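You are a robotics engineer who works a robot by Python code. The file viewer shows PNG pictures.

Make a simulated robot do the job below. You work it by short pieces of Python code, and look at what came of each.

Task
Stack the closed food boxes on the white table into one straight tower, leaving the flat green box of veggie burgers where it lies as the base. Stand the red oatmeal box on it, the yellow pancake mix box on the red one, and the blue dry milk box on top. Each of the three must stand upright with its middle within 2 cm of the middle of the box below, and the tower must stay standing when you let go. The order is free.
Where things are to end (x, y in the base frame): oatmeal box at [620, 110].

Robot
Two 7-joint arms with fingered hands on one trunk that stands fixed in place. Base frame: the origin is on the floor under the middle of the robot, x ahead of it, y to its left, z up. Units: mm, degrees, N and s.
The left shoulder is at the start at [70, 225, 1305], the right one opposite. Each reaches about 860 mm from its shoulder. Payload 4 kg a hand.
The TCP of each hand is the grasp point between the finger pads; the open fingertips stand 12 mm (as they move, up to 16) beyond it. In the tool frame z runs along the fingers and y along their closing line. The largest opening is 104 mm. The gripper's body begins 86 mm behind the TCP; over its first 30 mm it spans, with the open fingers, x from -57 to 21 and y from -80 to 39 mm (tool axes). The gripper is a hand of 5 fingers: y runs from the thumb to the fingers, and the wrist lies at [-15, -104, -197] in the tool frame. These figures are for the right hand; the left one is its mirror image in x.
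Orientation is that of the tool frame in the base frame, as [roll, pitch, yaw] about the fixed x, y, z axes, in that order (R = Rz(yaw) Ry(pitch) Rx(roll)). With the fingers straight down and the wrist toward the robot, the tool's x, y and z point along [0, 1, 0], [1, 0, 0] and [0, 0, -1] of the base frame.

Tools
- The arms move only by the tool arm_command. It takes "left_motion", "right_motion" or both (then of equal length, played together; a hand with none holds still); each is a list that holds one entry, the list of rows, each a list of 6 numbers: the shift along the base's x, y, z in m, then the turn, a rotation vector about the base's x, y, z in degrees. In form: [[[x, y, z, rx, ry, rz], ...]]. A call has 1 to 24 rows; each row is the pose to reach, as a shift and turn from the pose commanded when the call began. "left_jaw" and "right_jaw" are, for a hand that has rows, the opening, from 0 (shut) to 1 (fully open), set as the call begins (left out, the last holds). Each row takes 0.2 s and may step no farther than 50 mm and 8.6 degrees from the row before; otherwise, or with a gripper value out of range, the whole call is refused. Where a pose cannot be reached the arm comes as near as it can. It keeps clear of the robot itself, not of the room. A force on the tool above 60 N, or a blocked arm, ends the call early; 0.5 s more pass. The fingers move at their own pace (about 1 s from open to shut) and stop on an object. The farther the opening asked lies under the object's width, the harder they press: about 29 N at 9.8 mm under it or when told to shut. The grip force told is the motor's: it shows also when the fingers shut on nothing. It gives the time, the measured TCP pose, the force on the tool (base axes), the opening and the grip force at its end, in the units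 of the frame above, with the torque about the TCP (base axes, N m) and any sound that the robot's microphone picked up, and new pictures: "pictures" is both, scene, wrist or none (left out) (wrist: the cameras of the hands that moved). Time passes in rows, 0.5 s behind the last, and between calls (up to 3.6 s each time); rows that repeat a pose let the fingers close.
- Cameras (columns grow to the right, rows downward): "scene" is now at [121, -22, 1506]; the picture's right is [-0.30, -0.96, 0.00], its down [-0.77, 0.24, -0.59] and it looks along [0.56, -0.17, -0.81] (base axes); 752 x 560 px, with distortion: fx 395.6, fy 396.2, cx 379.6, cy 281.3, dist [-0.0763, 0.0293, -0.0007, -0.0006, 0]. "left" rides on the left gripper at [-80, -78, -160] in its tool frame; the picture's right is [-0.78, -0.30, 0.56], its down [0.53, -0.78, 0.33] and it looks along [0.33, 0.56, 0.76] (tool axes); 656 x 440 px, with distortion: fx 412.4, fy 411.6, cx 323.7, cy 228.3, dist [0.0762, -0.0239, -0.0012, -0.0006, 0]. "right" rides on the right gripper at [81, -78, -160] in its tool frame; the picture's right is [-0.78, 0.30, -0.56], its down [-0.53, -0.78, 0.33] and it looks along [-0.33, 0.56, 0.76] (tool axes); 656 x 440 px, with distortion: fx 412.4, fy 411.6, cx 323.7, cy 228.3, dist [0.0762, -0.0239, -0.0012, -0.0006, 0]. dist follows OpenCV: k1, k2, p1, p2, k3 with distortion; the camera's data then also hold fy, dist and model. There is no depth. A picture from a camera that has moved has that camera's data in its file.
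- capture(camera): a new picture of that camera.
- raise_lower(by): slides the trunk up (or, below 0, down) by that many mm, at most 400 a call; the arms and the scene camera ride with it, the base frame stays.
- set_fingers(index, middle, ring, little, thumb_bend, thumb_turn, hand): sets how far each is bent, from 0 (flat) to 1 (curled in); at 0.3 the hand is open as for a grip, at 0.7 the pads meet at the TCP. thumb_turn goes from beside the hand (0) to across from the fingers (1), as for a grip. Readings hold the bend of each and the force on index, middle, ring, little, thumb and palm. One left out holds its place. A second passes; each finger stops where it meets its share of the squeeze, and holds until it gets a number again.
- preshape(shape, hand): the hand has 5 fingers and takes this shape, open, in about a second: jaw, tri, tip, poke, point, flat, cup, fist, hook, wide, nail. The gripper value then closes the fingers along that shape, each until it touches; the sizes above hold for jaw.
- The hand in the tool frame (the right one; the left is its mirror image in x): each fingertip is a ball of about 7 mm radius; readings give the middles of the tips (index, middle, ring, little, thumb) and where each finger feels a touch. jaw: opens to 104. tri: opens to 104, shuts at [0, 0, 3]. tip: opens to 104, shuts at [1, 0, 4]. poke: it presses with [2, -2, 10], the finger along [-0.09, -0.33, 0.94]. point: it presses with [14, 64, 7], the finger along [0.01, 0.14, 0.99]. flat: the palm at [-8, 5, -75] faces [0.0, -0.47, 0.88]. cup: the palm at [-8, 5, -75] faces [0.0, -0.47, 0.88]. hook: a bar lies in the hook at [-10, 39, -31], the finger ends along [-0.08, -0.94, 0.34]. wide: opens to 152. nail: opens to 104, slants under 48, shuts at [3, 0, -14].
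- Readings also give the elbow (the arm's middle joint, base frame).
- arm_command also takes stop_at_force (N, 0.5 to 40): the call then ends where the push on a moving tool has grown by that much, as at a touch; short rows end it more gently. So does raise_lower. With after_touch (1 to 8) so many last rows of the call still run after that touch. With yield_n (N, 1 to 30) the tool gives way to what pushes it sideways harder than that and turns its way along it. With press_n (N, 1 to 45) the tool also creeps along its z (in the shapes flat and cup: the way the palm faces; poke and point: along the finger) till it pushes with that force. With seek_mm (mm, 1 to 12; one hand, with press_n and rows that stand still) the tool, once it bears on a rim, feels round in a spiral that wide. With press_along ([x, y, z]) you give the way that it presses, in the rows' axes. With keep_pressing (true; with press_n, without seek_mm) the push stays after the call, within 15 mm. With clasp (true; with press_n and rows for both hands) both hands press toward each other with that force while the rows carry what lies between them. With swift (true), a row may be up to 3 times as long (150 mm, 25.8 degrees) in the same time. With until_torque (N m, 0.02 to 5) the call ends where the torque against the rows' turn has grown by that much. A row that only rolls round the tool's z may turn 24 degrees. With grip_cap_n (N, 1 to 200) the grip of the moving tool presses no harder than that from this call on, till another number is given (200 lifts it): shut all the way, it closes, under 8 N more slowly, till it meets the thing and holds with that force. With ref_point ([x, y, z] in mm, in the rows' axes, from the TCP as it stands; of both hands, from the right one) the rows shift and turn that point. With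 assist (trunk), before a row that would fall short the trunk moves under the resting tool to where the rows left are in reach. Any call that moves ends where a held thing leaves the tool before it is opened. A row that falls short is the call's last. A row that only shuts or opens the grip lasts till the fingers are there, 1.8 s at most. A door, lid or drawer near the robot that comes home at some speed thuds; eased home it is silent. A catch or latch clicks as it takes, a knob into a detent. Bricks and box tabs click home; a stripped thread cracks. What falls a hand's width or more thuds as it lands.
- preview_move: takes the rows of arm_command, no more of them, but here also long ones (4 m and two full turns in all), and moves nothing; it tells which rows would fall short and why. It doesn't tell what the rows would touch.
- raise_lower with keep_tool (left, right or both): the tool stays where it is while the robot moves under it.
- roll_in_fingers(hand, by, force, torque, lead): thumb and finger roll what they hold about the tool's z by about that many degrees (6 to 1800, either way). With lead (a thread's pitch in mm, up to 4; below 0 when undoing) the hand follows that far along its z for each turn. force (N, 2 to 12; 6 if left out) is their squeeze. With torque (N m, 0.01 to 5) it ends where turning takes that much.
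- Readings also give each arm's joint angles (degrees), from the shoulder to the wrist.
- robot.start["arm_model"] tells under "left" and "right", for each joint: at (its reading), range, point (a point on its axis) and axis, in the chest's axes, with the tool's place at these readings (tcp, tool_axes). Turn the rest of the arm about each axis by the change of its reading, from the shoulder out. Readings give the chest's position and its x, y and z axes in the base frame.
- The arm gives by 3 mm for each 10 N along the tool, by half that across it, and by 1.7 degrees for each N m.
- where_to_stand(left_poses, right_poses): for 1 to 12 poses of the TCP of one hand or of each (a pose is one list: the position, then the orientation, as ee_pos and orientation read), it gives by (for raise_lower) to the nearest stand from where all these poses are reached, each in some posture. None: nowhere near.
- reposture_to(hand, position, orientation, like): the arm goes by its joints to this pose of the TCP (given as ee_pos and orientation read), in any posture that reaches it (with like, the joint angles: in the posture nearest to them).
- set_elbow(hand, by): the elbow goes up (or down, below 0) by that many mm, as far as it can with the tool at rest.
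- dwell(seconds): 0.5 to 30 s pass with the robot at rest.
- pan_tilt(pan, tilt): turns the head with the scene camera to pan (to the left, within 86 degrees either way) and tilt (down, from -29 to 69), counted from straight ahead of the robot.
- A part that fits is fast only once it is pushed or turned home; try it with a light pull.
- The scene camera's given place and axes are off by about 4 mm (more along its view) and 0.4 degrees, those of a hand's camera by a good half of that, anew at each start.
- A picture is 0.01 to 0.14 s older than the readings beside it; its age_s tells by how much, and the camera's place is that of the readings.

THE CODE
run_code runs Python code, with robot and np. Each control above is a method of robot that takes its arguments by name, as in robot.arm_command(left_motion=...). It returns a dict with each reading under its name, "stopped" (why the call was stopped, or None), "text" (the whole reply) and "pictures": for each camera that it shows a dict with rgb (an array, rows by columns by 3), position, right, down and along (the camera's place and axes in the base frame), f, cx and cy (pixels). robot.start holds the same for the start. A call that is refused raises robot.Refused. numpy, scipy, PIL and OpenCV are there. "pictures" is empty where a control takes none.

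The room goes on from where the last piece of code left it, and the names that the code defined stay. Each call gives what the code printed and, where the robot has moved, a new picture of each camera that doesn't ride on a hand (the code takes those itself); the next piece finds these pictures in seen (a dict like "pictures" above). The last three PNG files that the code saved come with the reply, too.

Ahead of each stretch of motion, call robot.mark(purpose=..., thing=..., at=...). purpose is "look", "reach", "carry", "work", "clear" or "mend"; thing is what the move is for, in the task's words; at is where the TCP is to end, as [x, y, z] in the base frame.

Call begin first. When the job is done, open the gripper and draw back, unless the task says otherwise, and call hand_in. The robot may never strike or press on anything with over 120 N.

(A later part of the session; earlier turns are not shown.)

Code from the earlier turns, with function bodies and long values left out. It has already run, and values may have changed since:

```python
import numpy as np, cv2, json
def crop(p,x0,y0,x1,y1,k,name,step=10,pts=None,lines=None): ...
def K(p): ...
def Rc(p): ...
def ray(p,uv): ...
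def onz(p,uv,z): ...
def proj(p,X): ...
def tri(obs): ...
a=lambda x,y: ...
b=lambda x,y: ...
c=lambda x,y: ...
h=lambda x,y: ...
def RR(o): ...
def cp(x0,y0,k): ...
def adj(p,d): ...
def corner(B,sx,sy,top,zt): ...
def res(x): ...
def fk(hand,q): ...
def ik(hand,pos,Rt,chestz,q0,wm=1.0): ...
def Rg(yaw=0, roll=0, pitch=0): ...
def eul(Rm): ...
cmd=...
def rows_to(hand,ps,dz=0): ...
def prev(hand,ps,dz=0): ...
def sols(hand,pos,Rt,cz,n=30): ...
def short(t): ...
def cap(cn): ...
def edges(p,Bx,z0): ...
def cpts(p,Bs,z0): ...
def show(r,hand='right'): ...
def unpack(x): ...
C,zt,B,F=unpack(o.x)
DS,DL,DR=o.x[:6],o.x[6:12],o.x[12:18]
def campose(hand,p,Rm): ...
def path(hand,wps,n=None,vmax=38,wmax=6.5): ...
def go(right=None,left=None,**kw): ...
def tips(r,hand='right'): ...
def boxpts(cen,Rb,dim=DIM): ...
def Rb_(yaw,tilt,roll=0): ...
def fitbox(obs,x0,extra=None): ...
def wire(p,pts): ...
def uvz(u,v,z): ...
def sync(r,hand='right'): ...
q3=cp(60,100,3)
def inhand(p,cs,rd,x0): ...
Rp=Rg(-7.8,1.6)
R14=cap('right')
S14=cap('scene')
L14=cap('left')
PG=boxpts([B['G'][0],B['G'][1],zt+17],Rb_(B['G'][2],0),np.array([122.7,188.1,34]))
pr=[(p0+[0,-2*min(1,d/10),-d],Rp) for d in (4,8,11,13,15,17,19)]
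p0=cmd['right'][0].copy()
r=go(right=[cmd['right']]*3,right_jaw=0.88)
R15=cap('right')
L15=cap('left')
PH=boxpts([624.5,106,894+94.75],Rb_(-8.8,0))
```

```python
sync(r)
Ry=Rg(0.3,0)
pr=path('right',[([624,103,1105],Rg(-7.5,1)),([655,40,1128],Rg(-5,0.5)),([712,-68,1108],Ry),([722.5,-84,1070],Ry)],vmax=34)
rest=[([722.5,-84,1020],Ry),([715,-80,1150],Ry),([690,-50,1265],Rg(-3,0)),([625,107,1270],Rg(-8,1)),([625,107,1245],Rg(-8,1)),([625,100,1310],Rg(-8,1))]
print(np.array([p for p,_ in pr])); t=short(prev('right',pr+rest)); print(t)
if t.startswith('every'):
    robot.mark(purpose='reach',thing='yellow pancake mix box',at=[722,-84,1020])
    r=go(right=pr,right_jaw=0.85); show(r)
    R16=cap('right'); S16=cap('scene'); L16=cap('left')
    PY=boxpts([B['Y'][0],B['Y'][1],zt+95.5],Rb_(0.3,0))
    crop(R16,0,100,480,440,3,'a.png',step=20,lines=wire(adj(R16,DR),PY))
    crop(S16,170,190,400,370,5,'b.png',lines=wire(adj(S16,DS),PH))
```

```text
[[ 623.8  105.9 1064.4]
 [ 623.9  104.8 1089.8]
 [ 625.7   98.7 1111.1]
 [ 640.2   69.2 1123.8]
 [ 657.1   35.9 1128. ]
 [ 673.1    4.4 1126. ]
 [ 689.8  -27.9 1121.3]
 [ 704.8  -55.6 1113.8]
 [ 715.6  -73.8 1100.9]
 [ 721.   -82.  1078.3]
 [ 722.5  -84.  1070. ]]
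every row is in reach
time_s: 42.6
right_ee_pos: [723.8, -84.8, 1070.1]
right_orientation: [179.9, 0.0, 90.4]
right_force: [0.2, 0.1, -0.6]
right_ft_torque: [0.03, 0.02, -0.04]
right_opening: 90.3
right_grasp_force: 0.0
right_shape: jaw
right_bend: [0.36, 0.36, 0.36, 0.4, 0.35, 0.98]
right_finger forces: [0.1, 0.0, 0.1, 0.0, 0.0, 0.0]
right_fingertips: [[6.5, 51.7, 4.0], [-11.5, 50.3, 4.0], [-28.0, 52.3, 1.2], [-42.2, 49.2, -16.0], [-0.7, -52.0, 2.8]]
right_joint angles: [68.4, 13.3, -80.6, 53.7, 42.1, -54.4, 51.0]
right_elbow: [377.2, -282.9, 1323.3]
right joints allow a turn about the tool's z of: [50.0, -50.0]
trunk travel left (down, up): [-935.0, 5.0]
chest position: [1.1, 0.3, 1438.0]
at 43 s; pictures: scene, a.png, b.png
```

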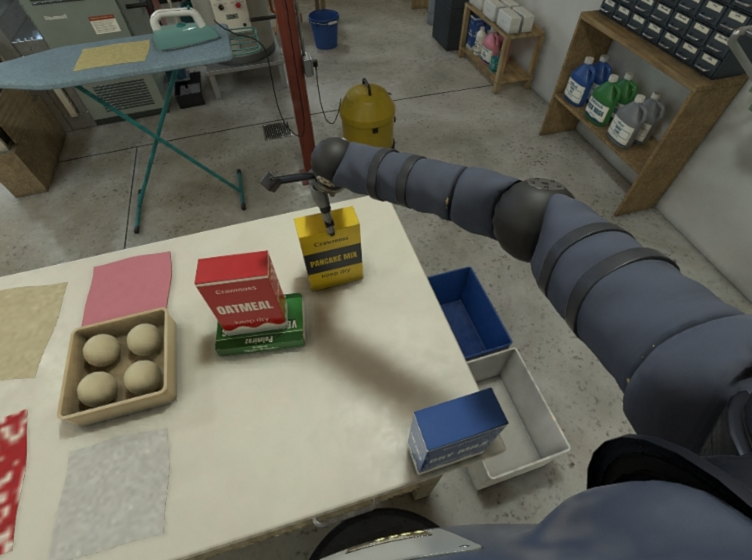

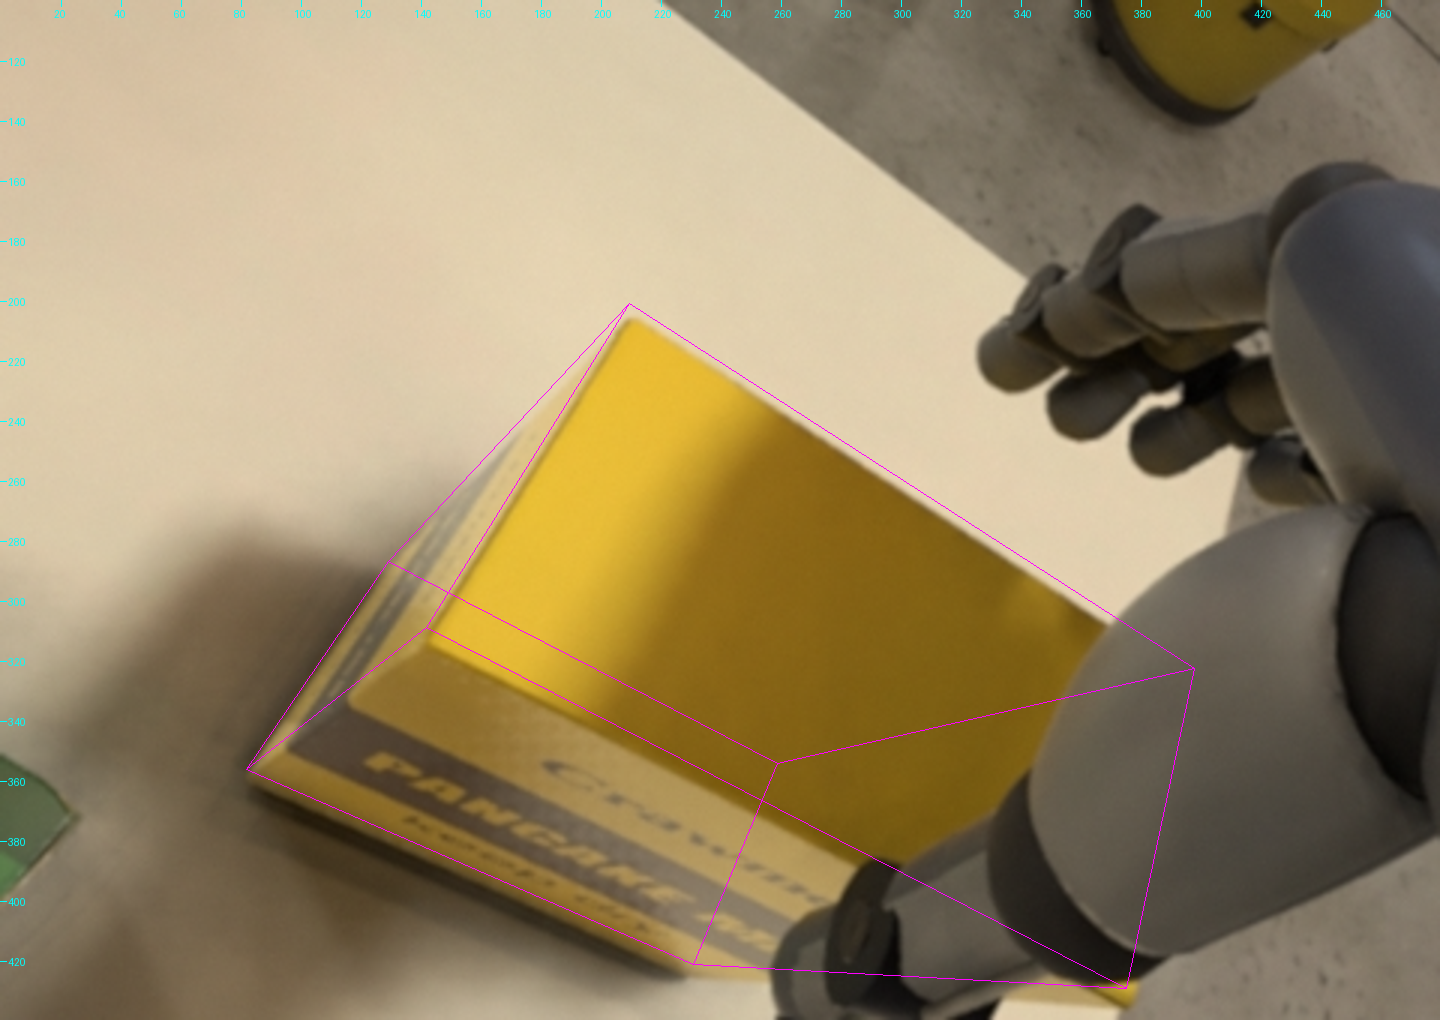

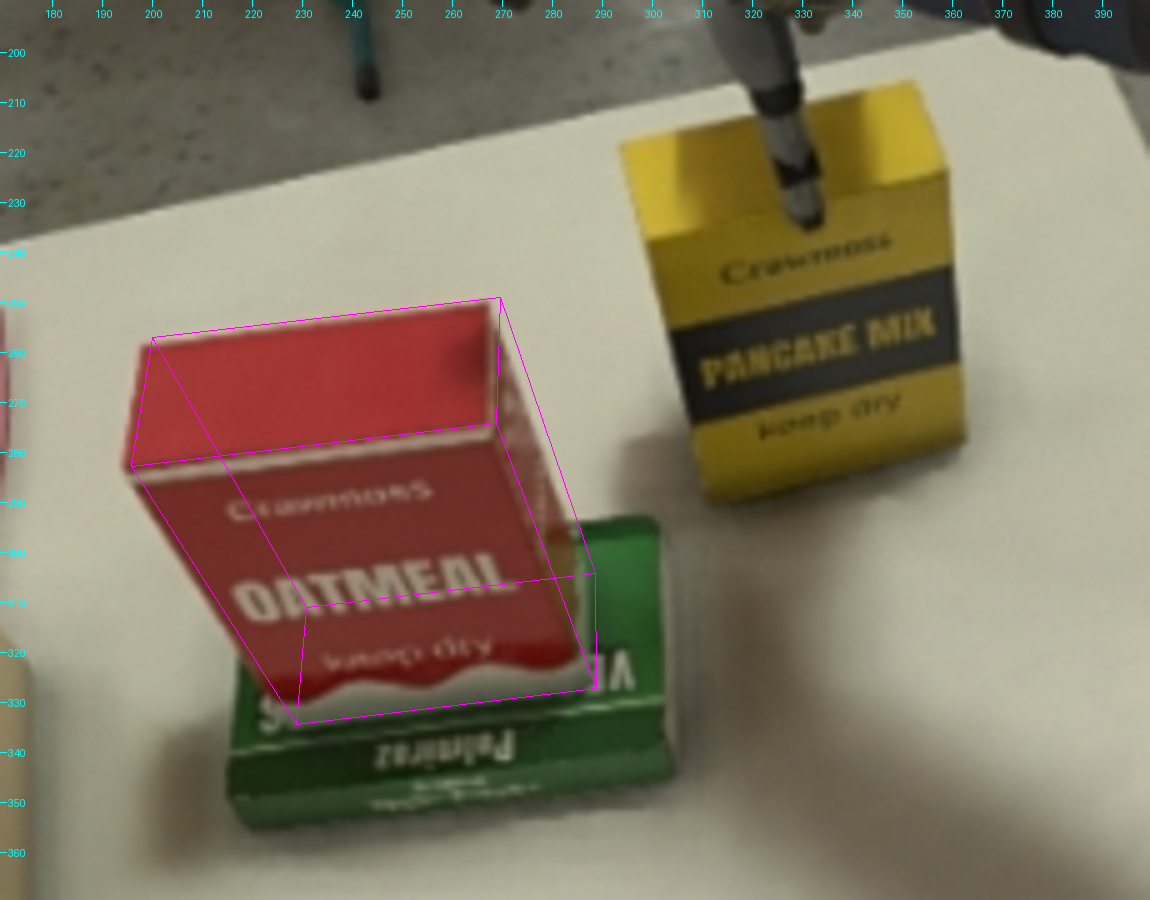

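```python
sync(r)
r=go(right=path('right',[([720.8,-85.8,1020],Ry)],n=4),stop_at_force=5)
print(r['stopped'],r['right_ee_pos'],r['right_force'],r['right_finger forces'])
if not r['stopped'] and max(r['right_finger forces'])<1:
    r=go(right=[cmd['right']]*5,right_jaw=0.0); print(r['right_finger forces'],r['right_grasp_force'],r['right_ee_pos']); g_yel=r
    R17=cap('right')
    if r['right_finger forces'][4]>24:
        robot.mark(purpose='carry',thing='yellow pancake mix box',at=[624,107,1246])
        p0=cmd['right'][0]
        r=go(right=[(p0+[0,0,d],Ry) for d in (4,11,15)]); show(r)
        R18=cap('right'); crop(R18,60,100,480,440,3,'b.png',step=20)
    crop(R17,60,100,480,440,3,'a.png',step=20)
```

```text
None [721.4, -84.1, 1020.2] [0.2, -0.1, 0.2] [0.1, 0.1, 0.0, 0.0, 0.0, 0.0]
[13.9, 9.2, 2.9, 2.5, 29.0, 0.0] 29.3 [721.5, -84.4, 1020.2]
time_s: 49.4
right_ee_pos: [722.8, -85.2, 1034.6]
right_orientation: [179.9, 0.0, 90.4]
right_force: [0.6, -0.5, -5.9]
right_ft_torque: [0.0, -0.05, 0.01]
right_opening: 44.1
right_grasp_force: 29.1
right_shape: jaw
right_bend: [0.52, 0.52, 0.53, 0.55, 0.55, 0.99]
right_finger forces: [14.0, 9.1, 3.1, 2.5, 28.9, 0.1]
right_fingertips: [[5.8, 31.2, 3.5], [-10.9, 31.6, 4.2], [-27.4, 29.8, 0.3], [-41.9, 29.3, -13.0], [0.8, -36.8, 3.1]]
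right_touch: [[5.9, 27.1, 4.2], [-10.9, 25.8, 3.7], [-26.6, 25.9, 0.0], [-42.0, 24.3, -13.6], [1.4, -33.4, 2.7]]
right_joint angles: [65.3, 11.4, -80.3, 49.3, 39.8, -50.6, 50.9]
right_elbow: [370.4, -268.6, 1307.5]
right joints allow a turn about the tool's z of: [40.0, -50.0]
trunk travel left (down, up): [-935.0, 5.0]
chest position: [0.9, -0.1, 1438.5]
at 49 s; pictures: scene, b.png, a.png
```

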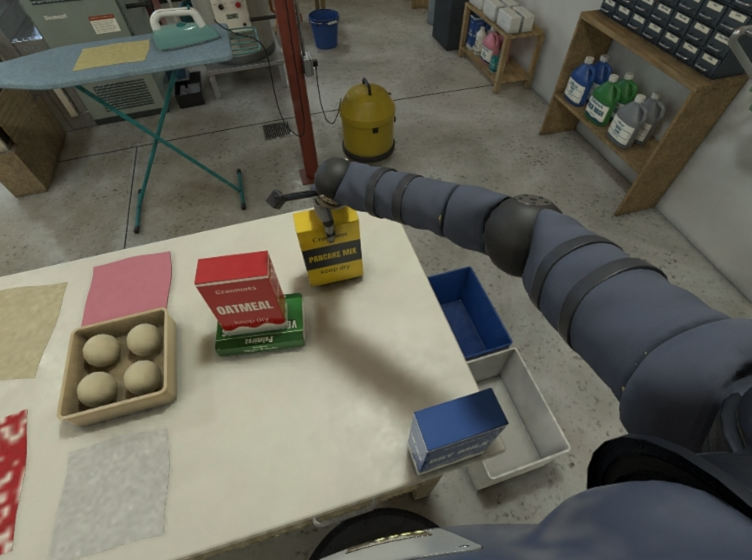

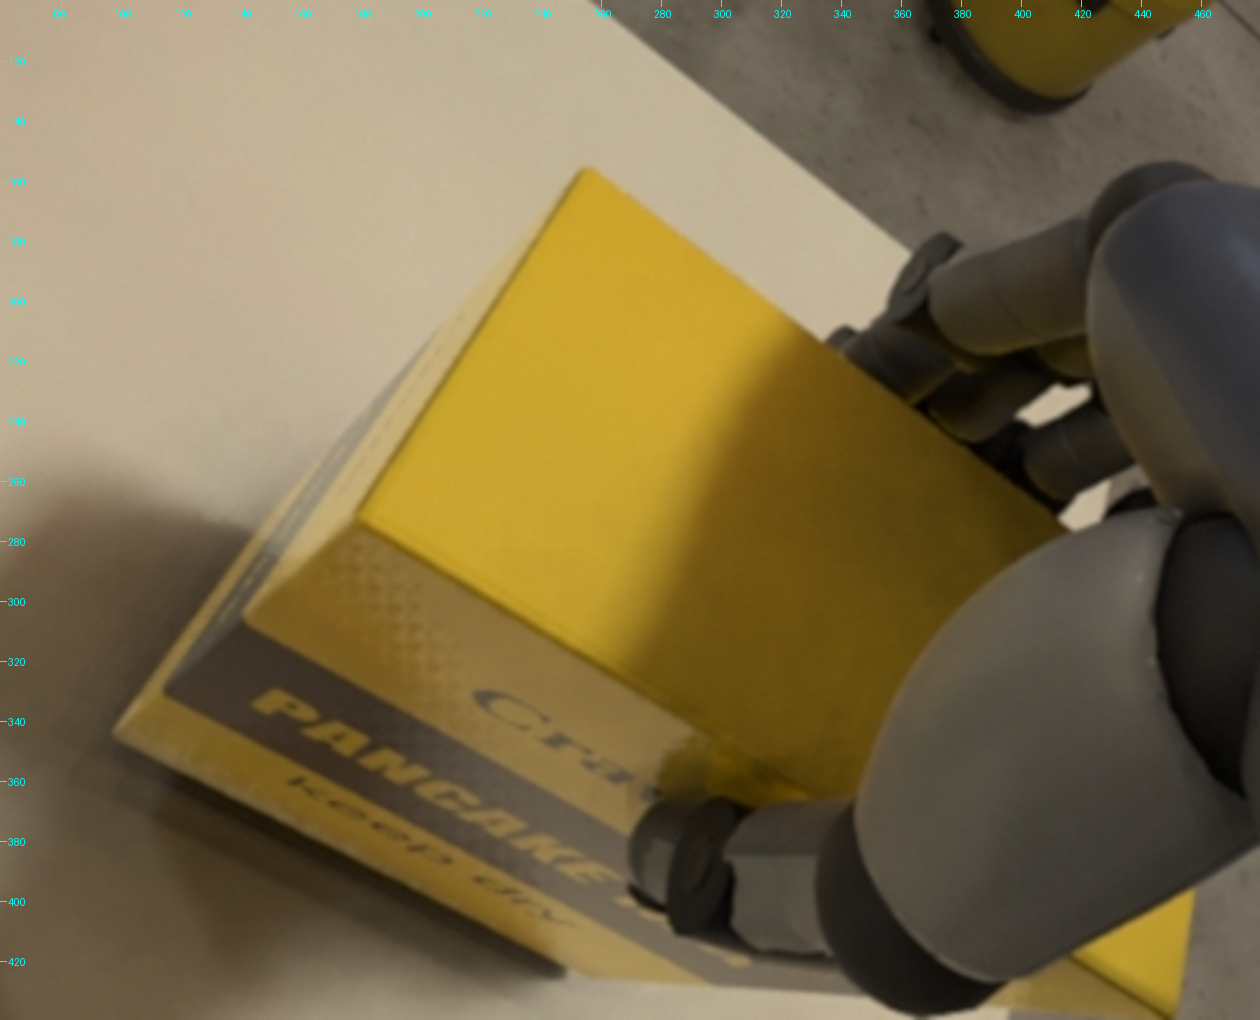

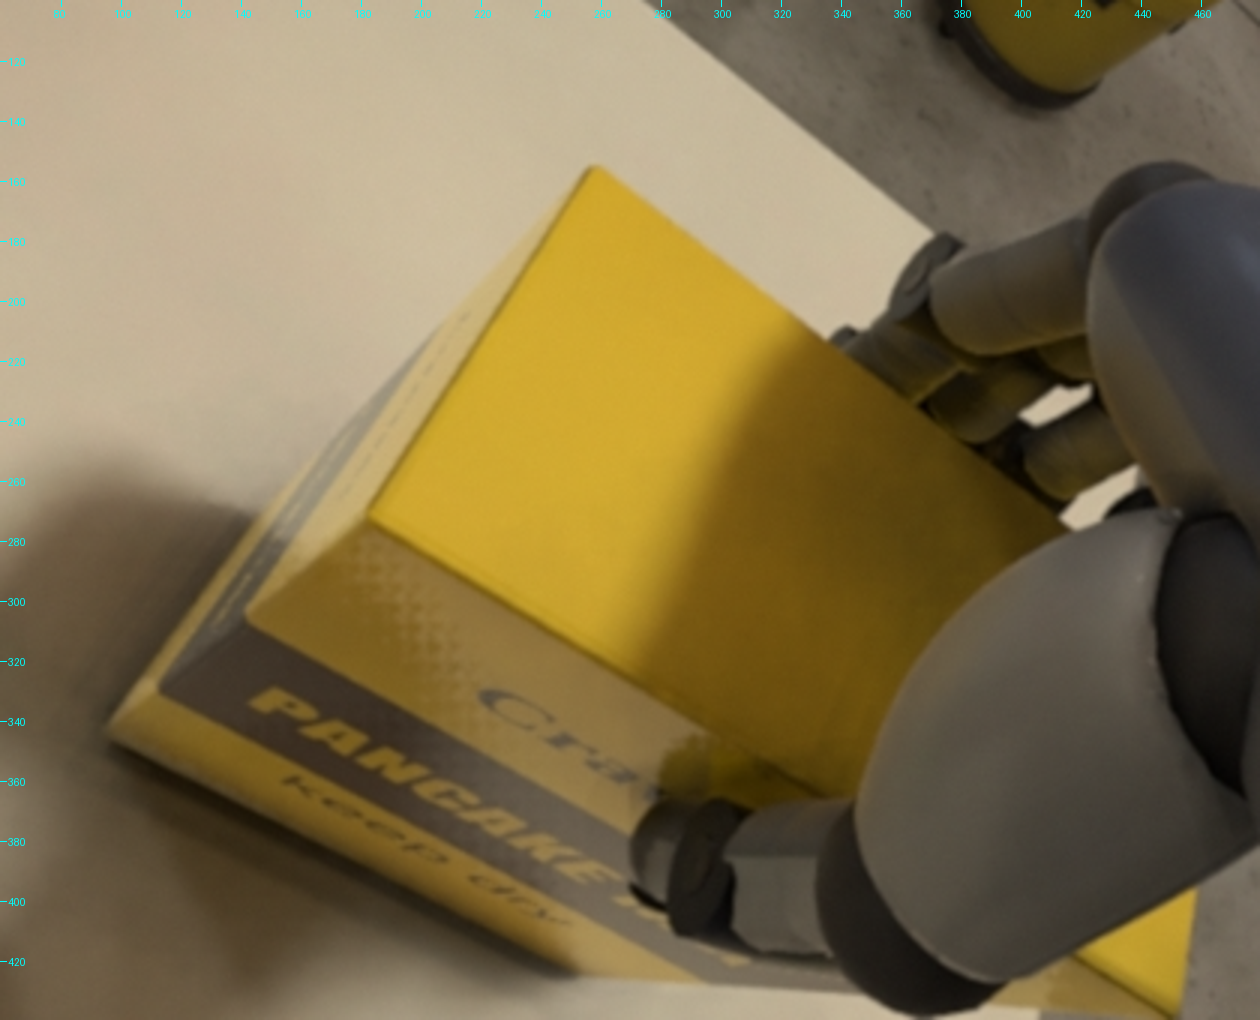

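```python
x,rs,d=inhand(R18,{(1,1,1):q3(587,165),(-1,1,1):q3(355,518),(-1,1,0):q3(112,736),(-1,-1,1):q3(1173,1019)},r,[722,-85,967,0,0,0]); print(x,d,rs)
sync(r)
Rp=Rg(-7.3,1.0)
pr=path('right',[([720,-80,1150],Rg(0,0)),([700,-45,1262],Rg(-2,0.3)),([655,50,1283],Rg(-5.5,0.8)),([624,108,1260],Rp)],vmax=32)
t=short(prev('right',pr)); print(len(pr),t)
if t.startswith('every'):
    r=go(right=pr); show(r)
    R19=cap('right'); S19=cap('scene'); L19=cap('left')
    PRed=boxpts([623,107,893.5+94.75],Rb_(-8.8,0))
    PH=boxpts(np.array(r['right_ee_pos'])+[-1,-1,-67.6],Rb_(-8.8,0))
    crop(R19,0,100,480,440,3,'a.png',step=20,lines=wire(adj(R19,DR),PH),pts=proj(adj(R19,DR),list(PRed.values())))
    crop(S19,120,130,340,370,5,'b.png',lines=wire(adj(S19,DS),PH))
    crop(L19,380,40,656,400,3,'c.png',step=20,lines=wire(adj(L19,DL),PH))
```

```text
[721.6 -85.6 965.1  -1.8   0.2  -0.9] [ -1.2  -0.4 -69.5] [ 1.4 -2.1 -0.3  0.6  0.3  0.8 -0.8 -0.1]
15 every row is in reach
time_s: 52.9
right_ee_pos: [624.6, 109.6, 1257.0]
right_orientation: [-180.0, -0.8, 82.8]
right_force: [0.5, -0.1, -5.8]
right_ft_torque: [-0.01, -0.03, 0.01]
right_opening: 43.9
right_grasp_force: 29.0
right_shape: jaw
right_bend: [0.52, 0.52, 0.53, 0.55, 0.55, 1.0]
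right_finger forces: [14.0, 9.2, 3.6, 3.2, 30.1, 0.1]
right_fingertips: [[5.8, 31.2, 3.5], [-10.9, 31.6, 4.2], [-27.4, 29.8, 0.3], [-41.9, 29.8, -13.2], [0.0, -36.3, 3.1]]
right_touch: [[5.8, 27.6, 3.8], [-11.7, 26.4, 4.4], [-28.1, 26.6, 0.4], [-42.4, 25.5, -12.6], [-0.5, -32.9, 3.6]]
right_joint angles: [86.8, -4.6, -82.8, 66.8, 48.2, -86.7, 77.5]
right_elbow: [395.2, -178.0, 1426.4]
right joints allow a turn about the tool's z of: [30.0, -110.0]
trunk travel left (down, up): [-935.0, 5.0]
chest position: [1.2, -0.4, 1442.1]
at 53 s; pictures: scene, a.png, b.png, c.png
```

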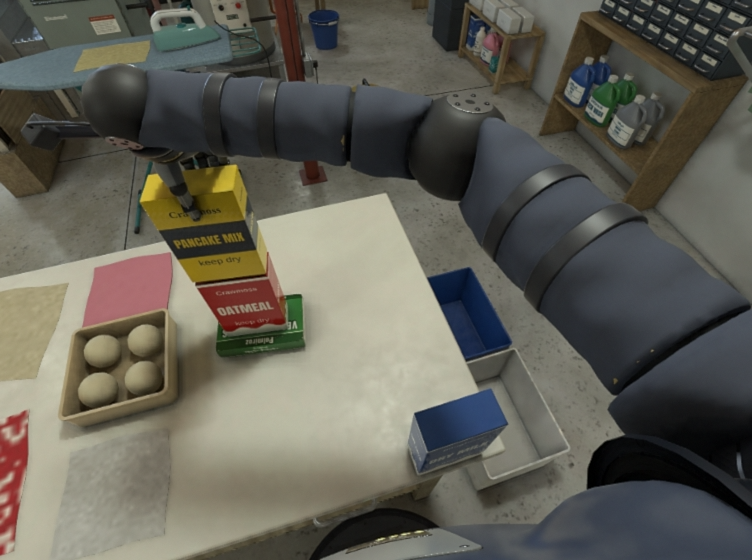

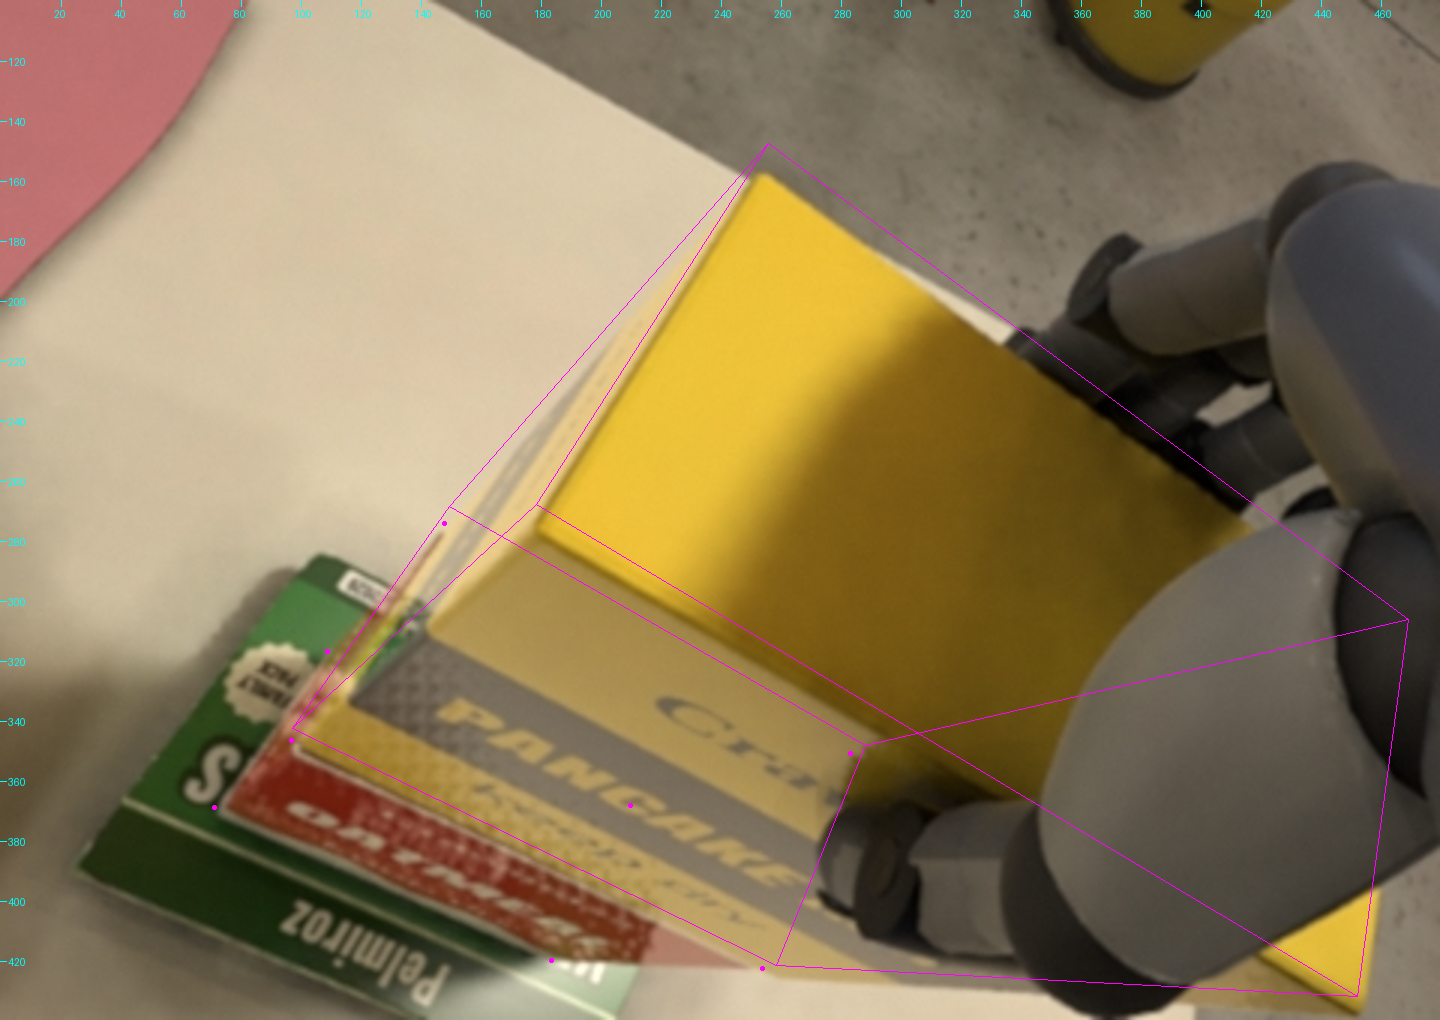

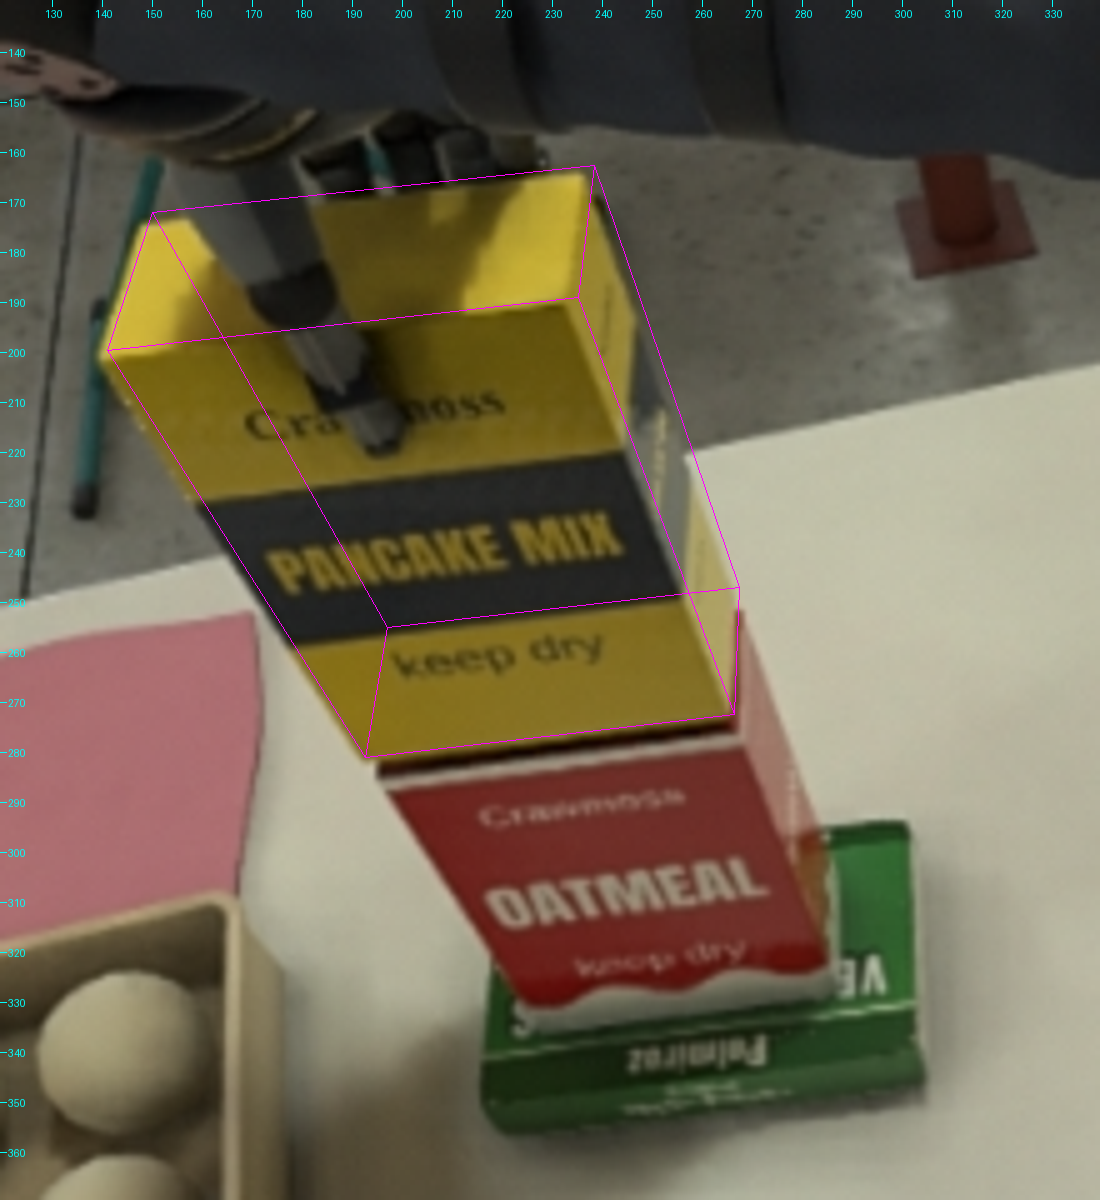

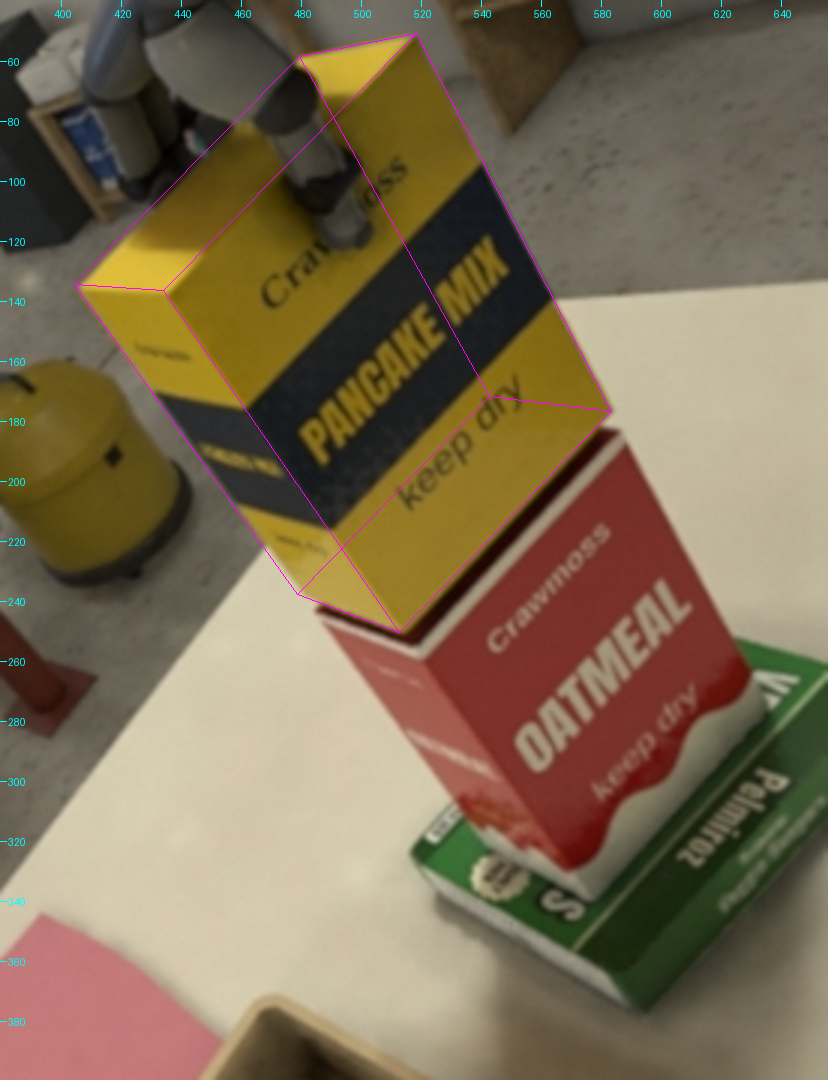

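```python
sa=cp(120,130,5); la=cp(380,40,3); Sa=adj(S19,DS); La=adj(L19,DL)
xy_,rs=fitbox([(Sa,(1,1,1),sa(141,222)),(Sa,(-1,1,1),sa(99,355)),(Sa,(1,-1,1),sa(586,173)),(Sa,(-1,-1,1),sa(570,302)),(Sa,(-1,1,0),sa(362,764)),(Sa,(-1,-1,0),sa(732,716)),
 (La,(1,1,1),la(76,286)),(La,(-1,1,1),la(164,291)),(La,(-1,-1,1),la(416,34)),(La,(-1,-1,0),la(611,411)),(La,(-1,1,0),la(402,633)),(La,(1,1,0),la(298,595))],[623,108,1188,-8.8,0,0]); print(xy_,rs)
xr_,rs=fitbox([(Sa,(-1,1,1),sa(376,778)),(Sa,(-1,-1,1),sa(738,732)),(Sa,(-1,1,0),sa(537,1035)),(Sa,(-1,-1,0),sa(833,997)),
 (La,(1,1,1),la(315,609)),(La,(-1,1,1),la(417,647)),(La,(-1,-1,1),la(622,430)),(La,(-1,1,0),la(591,905)),(La,(-1,-1,0),la(769,707))],[623,107,988,-8.8,0,0]); print(xr_,rs)
bot=xy_[:3]+Rb_(*xy_[3:])@[0,0,-94.75]; top=xr_[:3]+Rb_(*xr_[3:])@[0,0,94.75]; print(bot,top,top-bot)
```

```text
[ 621.6  110.3 1190.5   -8.4    0.3   -0.2] [ 0.4 -1.4 -0.2  0.6 -0.1 -2.3  0.2 -0.5  0.  -0.8 -0.  -0.3 -1.3  0.4  0.7  0.7  0.8 -0.9  0.6  0.3 -0.3  0.8  0.3  0.8]
[621.6 110.  991.   -7.6   0.1   0.6] [-0.5  0.5  1.5  0.3  0.   0.4  1.9 -0.4 -2.3  0.4 -0.6  0.1  0.6 -1.2  0.1  0.  -0.3  0.7]
[ 622.   109.8 1095.7] [ 621.3  109.1 1085.7] [ -0.8  -0.7 -10. ]
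at 53 s; pictures: none, as the robot has not moved
```

```python
p0=cmd['right'][0].copy()
pr=[(p0+np.array([-0.7,-0.7,0])*min(1,d/8)+[0,0,-d],Rp) for d in (4,7,9,11,13,15,17)]
r=go(right=pr,stop_at_force=4.5); print(r['stopped'],r['right_ee_pos'],r['right_force']); pl_yel=r
if r['stopped']:
    if r['right_force'][2]<-2:
        r=go(right=[(cmd['right'][0]+[0,0,-1.5],Rp)]); print(r['right_ee_pos'],r['right_force'])
    if r['right_force'][2]>-3:
        robot.mark(purpose='clear',thing='yellow pancake mix box',at=[620,100,1305])
        r=go(right=[cmd['right']]*3,right_jaw=0.9); show(r)
L20=cap('left'); crop(L20,380,40,656,400,3,'c.png',step=20)
```

```text
stopped in row 7 (right hand): the force on the tool changed by as much as was asked; the commanded pose now lies on the row's line, as far along as the tool got [622.0, 108.7, 1247.6] [-0.9, 0.5, -3.6]
[622.0, 108.8, 1247.4] [0.4, 1.0, -0.7]
time_s: 57.9
right_ee_pos: [622.8, 108.9, 1245.9]
right_orientation: [179.8, -1.1, 82.8]
right_force: [0.2, -0.8, 0.5]
right_mean force: [0.14, 0.01, -0.8]
right_ft_torque: [-0.01, -0.01, 0.01]
right_opening: 95.1
right_grasp_force: 0.1
right_shape: jaw
right_bend: [0.33, 0.34, 0.34, 0.35, 0.34, 0.98]
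right_finger forces: [0.1, 0.1, 0.1, 0.0, 0.0, 0.0]
right_fingertips: [[5.8, 53.9, 4.8], [-10.8, 52.9, 4.7], [-27.6, 55.4, -0.2], [-42.1, 53.1, -17.3], [-0.1, -54.7, 2.2]]
right_joint angles: [88.6, -3.6, -86.9, 68.0, 51.1, -84.4, 80.2]
right_elbow: [398.2, -185.6, 1435.8]
right joints allow a turn about the tool's z of: [40.0, -110.0]
trunk travel left (down, up): [-934.0, 6.0]
chest position: [-0.2, -0.3, 1439.4]
at 58 s; pictures: scene, c.png
```

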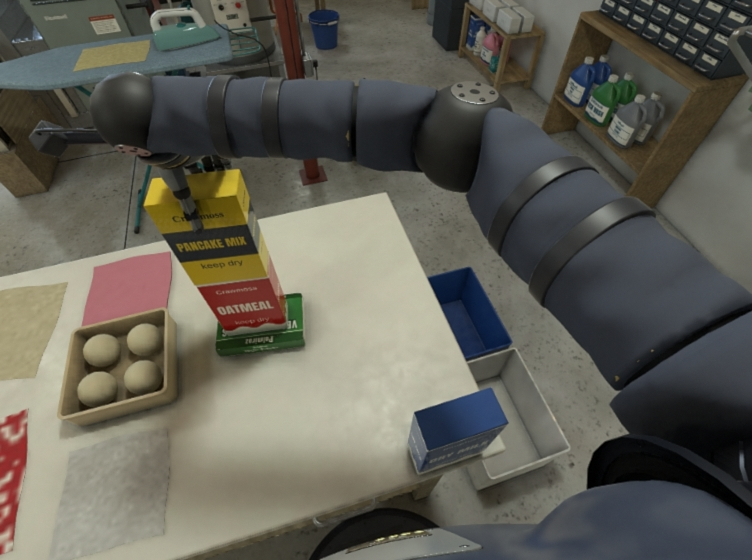

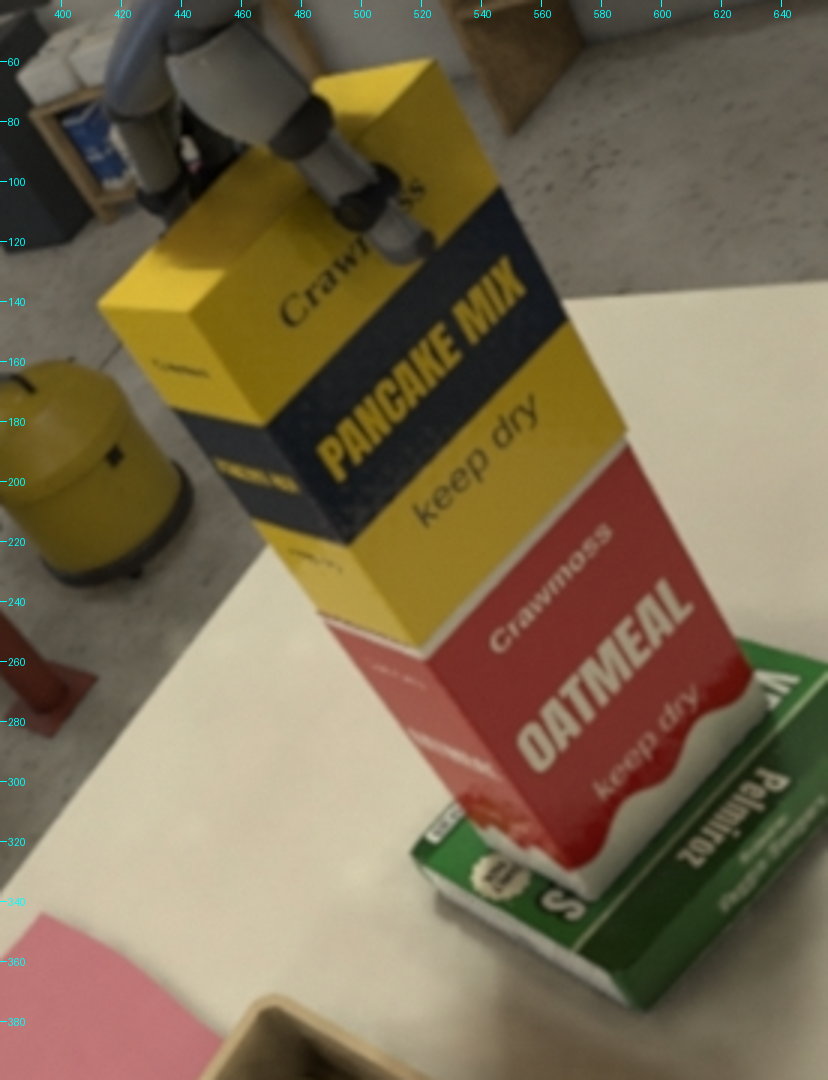

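```python
sync(r); rel_yel=r
bx,by=263.0,-187.0; ztop=1047.5
def bluepaths(th,d):
    zg=ztop-d
    app=[([622,106,1298],Rg(-7,2)),([590,30,1318],Rg(-5,8)),([470,-170,1230],Rg(0,22)),([340,-290,1100],Rg(0,29)),([275,-296,1048],Rg(0,28)),([bx,-280,zg+8],Rg(0.3,26))]
    ins=[([bx,-235,zg+3],Rg(0.3,th+5)),([bx,by,zg],Rg(0.3,th))]
    out=[([bx+2,by,zg+6],Rg(0.3,th)),([bx+12,by,zg+12],Rg(0.3,th)),([bx+45,by,zg+20],Rg(0.3,th)),([400,-170,1120],Rg(0,th)),([500,-100,1380],Rg(-3,th)),([570,10,1470],Rg(-6,th)),([623,109,1460],Rg(-7.5,th)),([623,109,1274+189.5-d],Rg(-7.5,th)),([621,95,1500],Rg(-7.5,th)),([560,-60,1480],Rg(-5,th))]
    return app,ins,out
for th in [12,14,16,18,20]:
    d=min(26,(37.5-45.6*np.tan(np.radians(th)))*np.cos(np.radians(th)))
    app,ins,out=bluepaths(th,d)
    print(th,round(d,1),short(prev('right',app+ins+out)))
    q=np.array(r['right_joint angles']); qs=[]
    for p,Rt in app+ins+out[:4]:
        q,e,mg,el=ik('right',p,Rt,1440,q); qs.append(round(q[3],1))
    print('    q4',qs)
```

```text
12 26 every row is in reach
    q4 [np.float64(68.3), np.float64(92.1), np.float64(131.8), np.float64(132.2), np.float64(130.9), np.float64(131.7), np.float64(139.3), np.float64(142.2), np.float64(143.1), np.float64(143.4), np.float64(141.7), np.float64(139.5)]
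14 25.4 every row is in reach
    q4 [np.float64(68.3), np.float64(92.1), np.float64(131.8), np.float64(132.2), np.float64(130.9), np.float64(131.8), np.float64(138.5), np.float64(141.8), np.float64(142.8), np.float64(143.1), np.float64(141.4), np.float64(139.2)]
16 23.5 every row is in reach
    q4 [np.float64(68.3), np.float64(92.1), np.float64(131.8), np.float64(132.2), np.float64(130.9), np.float64(132.1), np.float64(137.9), np.float64(141.6), np.float64(142.5), np.float64(142.8), np.float64(141.2), np.float64(139.0)]
18 21.6 every row is in reach
    q4 [np.float64(68.3), np.float64(92.1), np.float64(131.8), np.float64(132.2), np.float64(130.9), np.float64(132.4), np.float64(137.3), np.float64(141.3), np.float64(142.3), np.float64(142.6), np.float64(140.9), np.float64(138.6)]
20 19.6 every row is in reach
    q4 [np.float64(68.3), np.float64(92.1), np.float64(131.8), np.float64(132.2), np.float64(130.9), np.float64(132.7), np.float64(136.6), np.float64(141.0), np.float64(141.9), np.float64(142.2), np.float64(140.6), np.float64(138.2)]
at 58 s; pictures: scene
```

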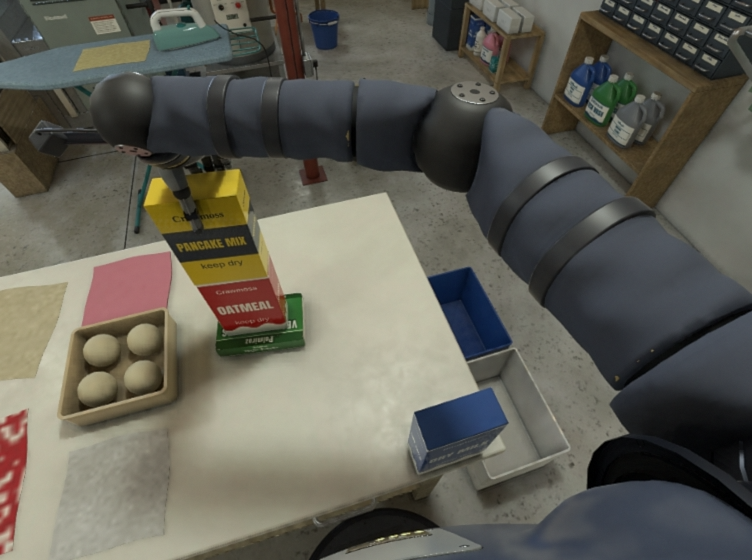

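```python
th,d=13,25
app,ins,out=bluepaths(th,d)
pr=path('right',app,vmax=37)
t=short(prev('right',pr)); print(len(pr),t); print(np.array([p for p,_ in pr]))
if t.startswith('every') and len(pr)<=24:
    robot.mark(purpose='reach',thing='blue dry milk box',at=[bx,by,ztop-d])
    r=go(right=pr,right_jaw=0.95); show(r); print(tips(r))
    R21=cap('right'); S21=cap('scene')
    PB=boxpts([B['B'][0],B['B'][1],858+94.75],Rb_(0.3,0))
    crop(R21,0,0,656,440,2,'a.png',step=50,lines=wire(adj(R21,DR),PB))
    crop(S21,380,330,640,540,5,'b.png',step=20,lines=wire(adj(S21,DS),PB),pts=proj(adj(S21,DS),tips(r)))
```

```text
22 every row is in reach
[[ 622.8  108.8 1256.4]
 [ 622.5  107.6 1284.6]
 [ 619.5   99.5 1304.4]
 [ 605.1   64.1 1314.6]
 [ 588.3   26.4 1318. ]
 [ 572.8   -4.6 1314.3]
 [ 556.5  -35.7 1305.5]
 [ 539.5  -66.4 1292.8]
 [ 521.9  -96.1 1277.4]
 [ 503.7 -124.4 1260.4]
 [ 485.  -150.8 1243.1]
 [ 465.9 -175.1 1226.5]
 [ 446.4 -199.9 1208.3]
 [ 426.3 -225.  1187.7]
 [ 405.5 -248.6 1165.5]
 [ 383.8 -268.7 1142.5]
 [ 360.9 -283.3 1119.4]
 [ 336.5 -290.6 1097. ]
 [ 306.6 -294.1 1074.8]
 [ 278.7 -296.  1052. ]
 [ 266.2 -286.6 1036. ]
 [ 263.  -280.  1030.5]]
time_s: 62.7
right_ee_pos: [260.8, -276.3, 1032.6]
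right_orientation: [179.9, -26.1, 90.1]
right_force: [-0.7, 0.1, -0.5]
right_ft_torque: [0.0, -0.02, -0.02]
right_opening: 95.8
right_grasp_force: 0.1
right_shape: jaw
right_bend: [0.32, 0.32, 0.32, 0.35, 0.34, 0.98]
right_finger forces: [0.0, 0.0, 0.1, 0.0, 0.0, 0.0]
right_fingertips: [[5.8, 56.1, 4.3], [-10.9, 56.0, 4.1], [-27.6, 56.1, -0.4], [-41.9, 52.2, -16.3], [0.6, -57.2, 2.0]]
right_joint angles: [78.7, 98.2, -144.6, 132.8, -39.6, -19.2, 132.4]
right_elbow: [32.1, -551.5, 1427.2]
right joints allow a turn about the tool's z of: [100.0, 0.0]
trunk travel left (down, up): [-934.0, 6.0]
chest position: [0.1, 1.4, 1436.2]
[[ 316.9 -269.1 1031.4]
 [ 316.8 -284.2 1024.2]
 [ 316.9 -301.2 1020.9]
 [ 313.  -321.  1028.9]
 [ 203.6 -274.9 1031. ]]
at 63 s; pictures: scene, a.png, b.png
```

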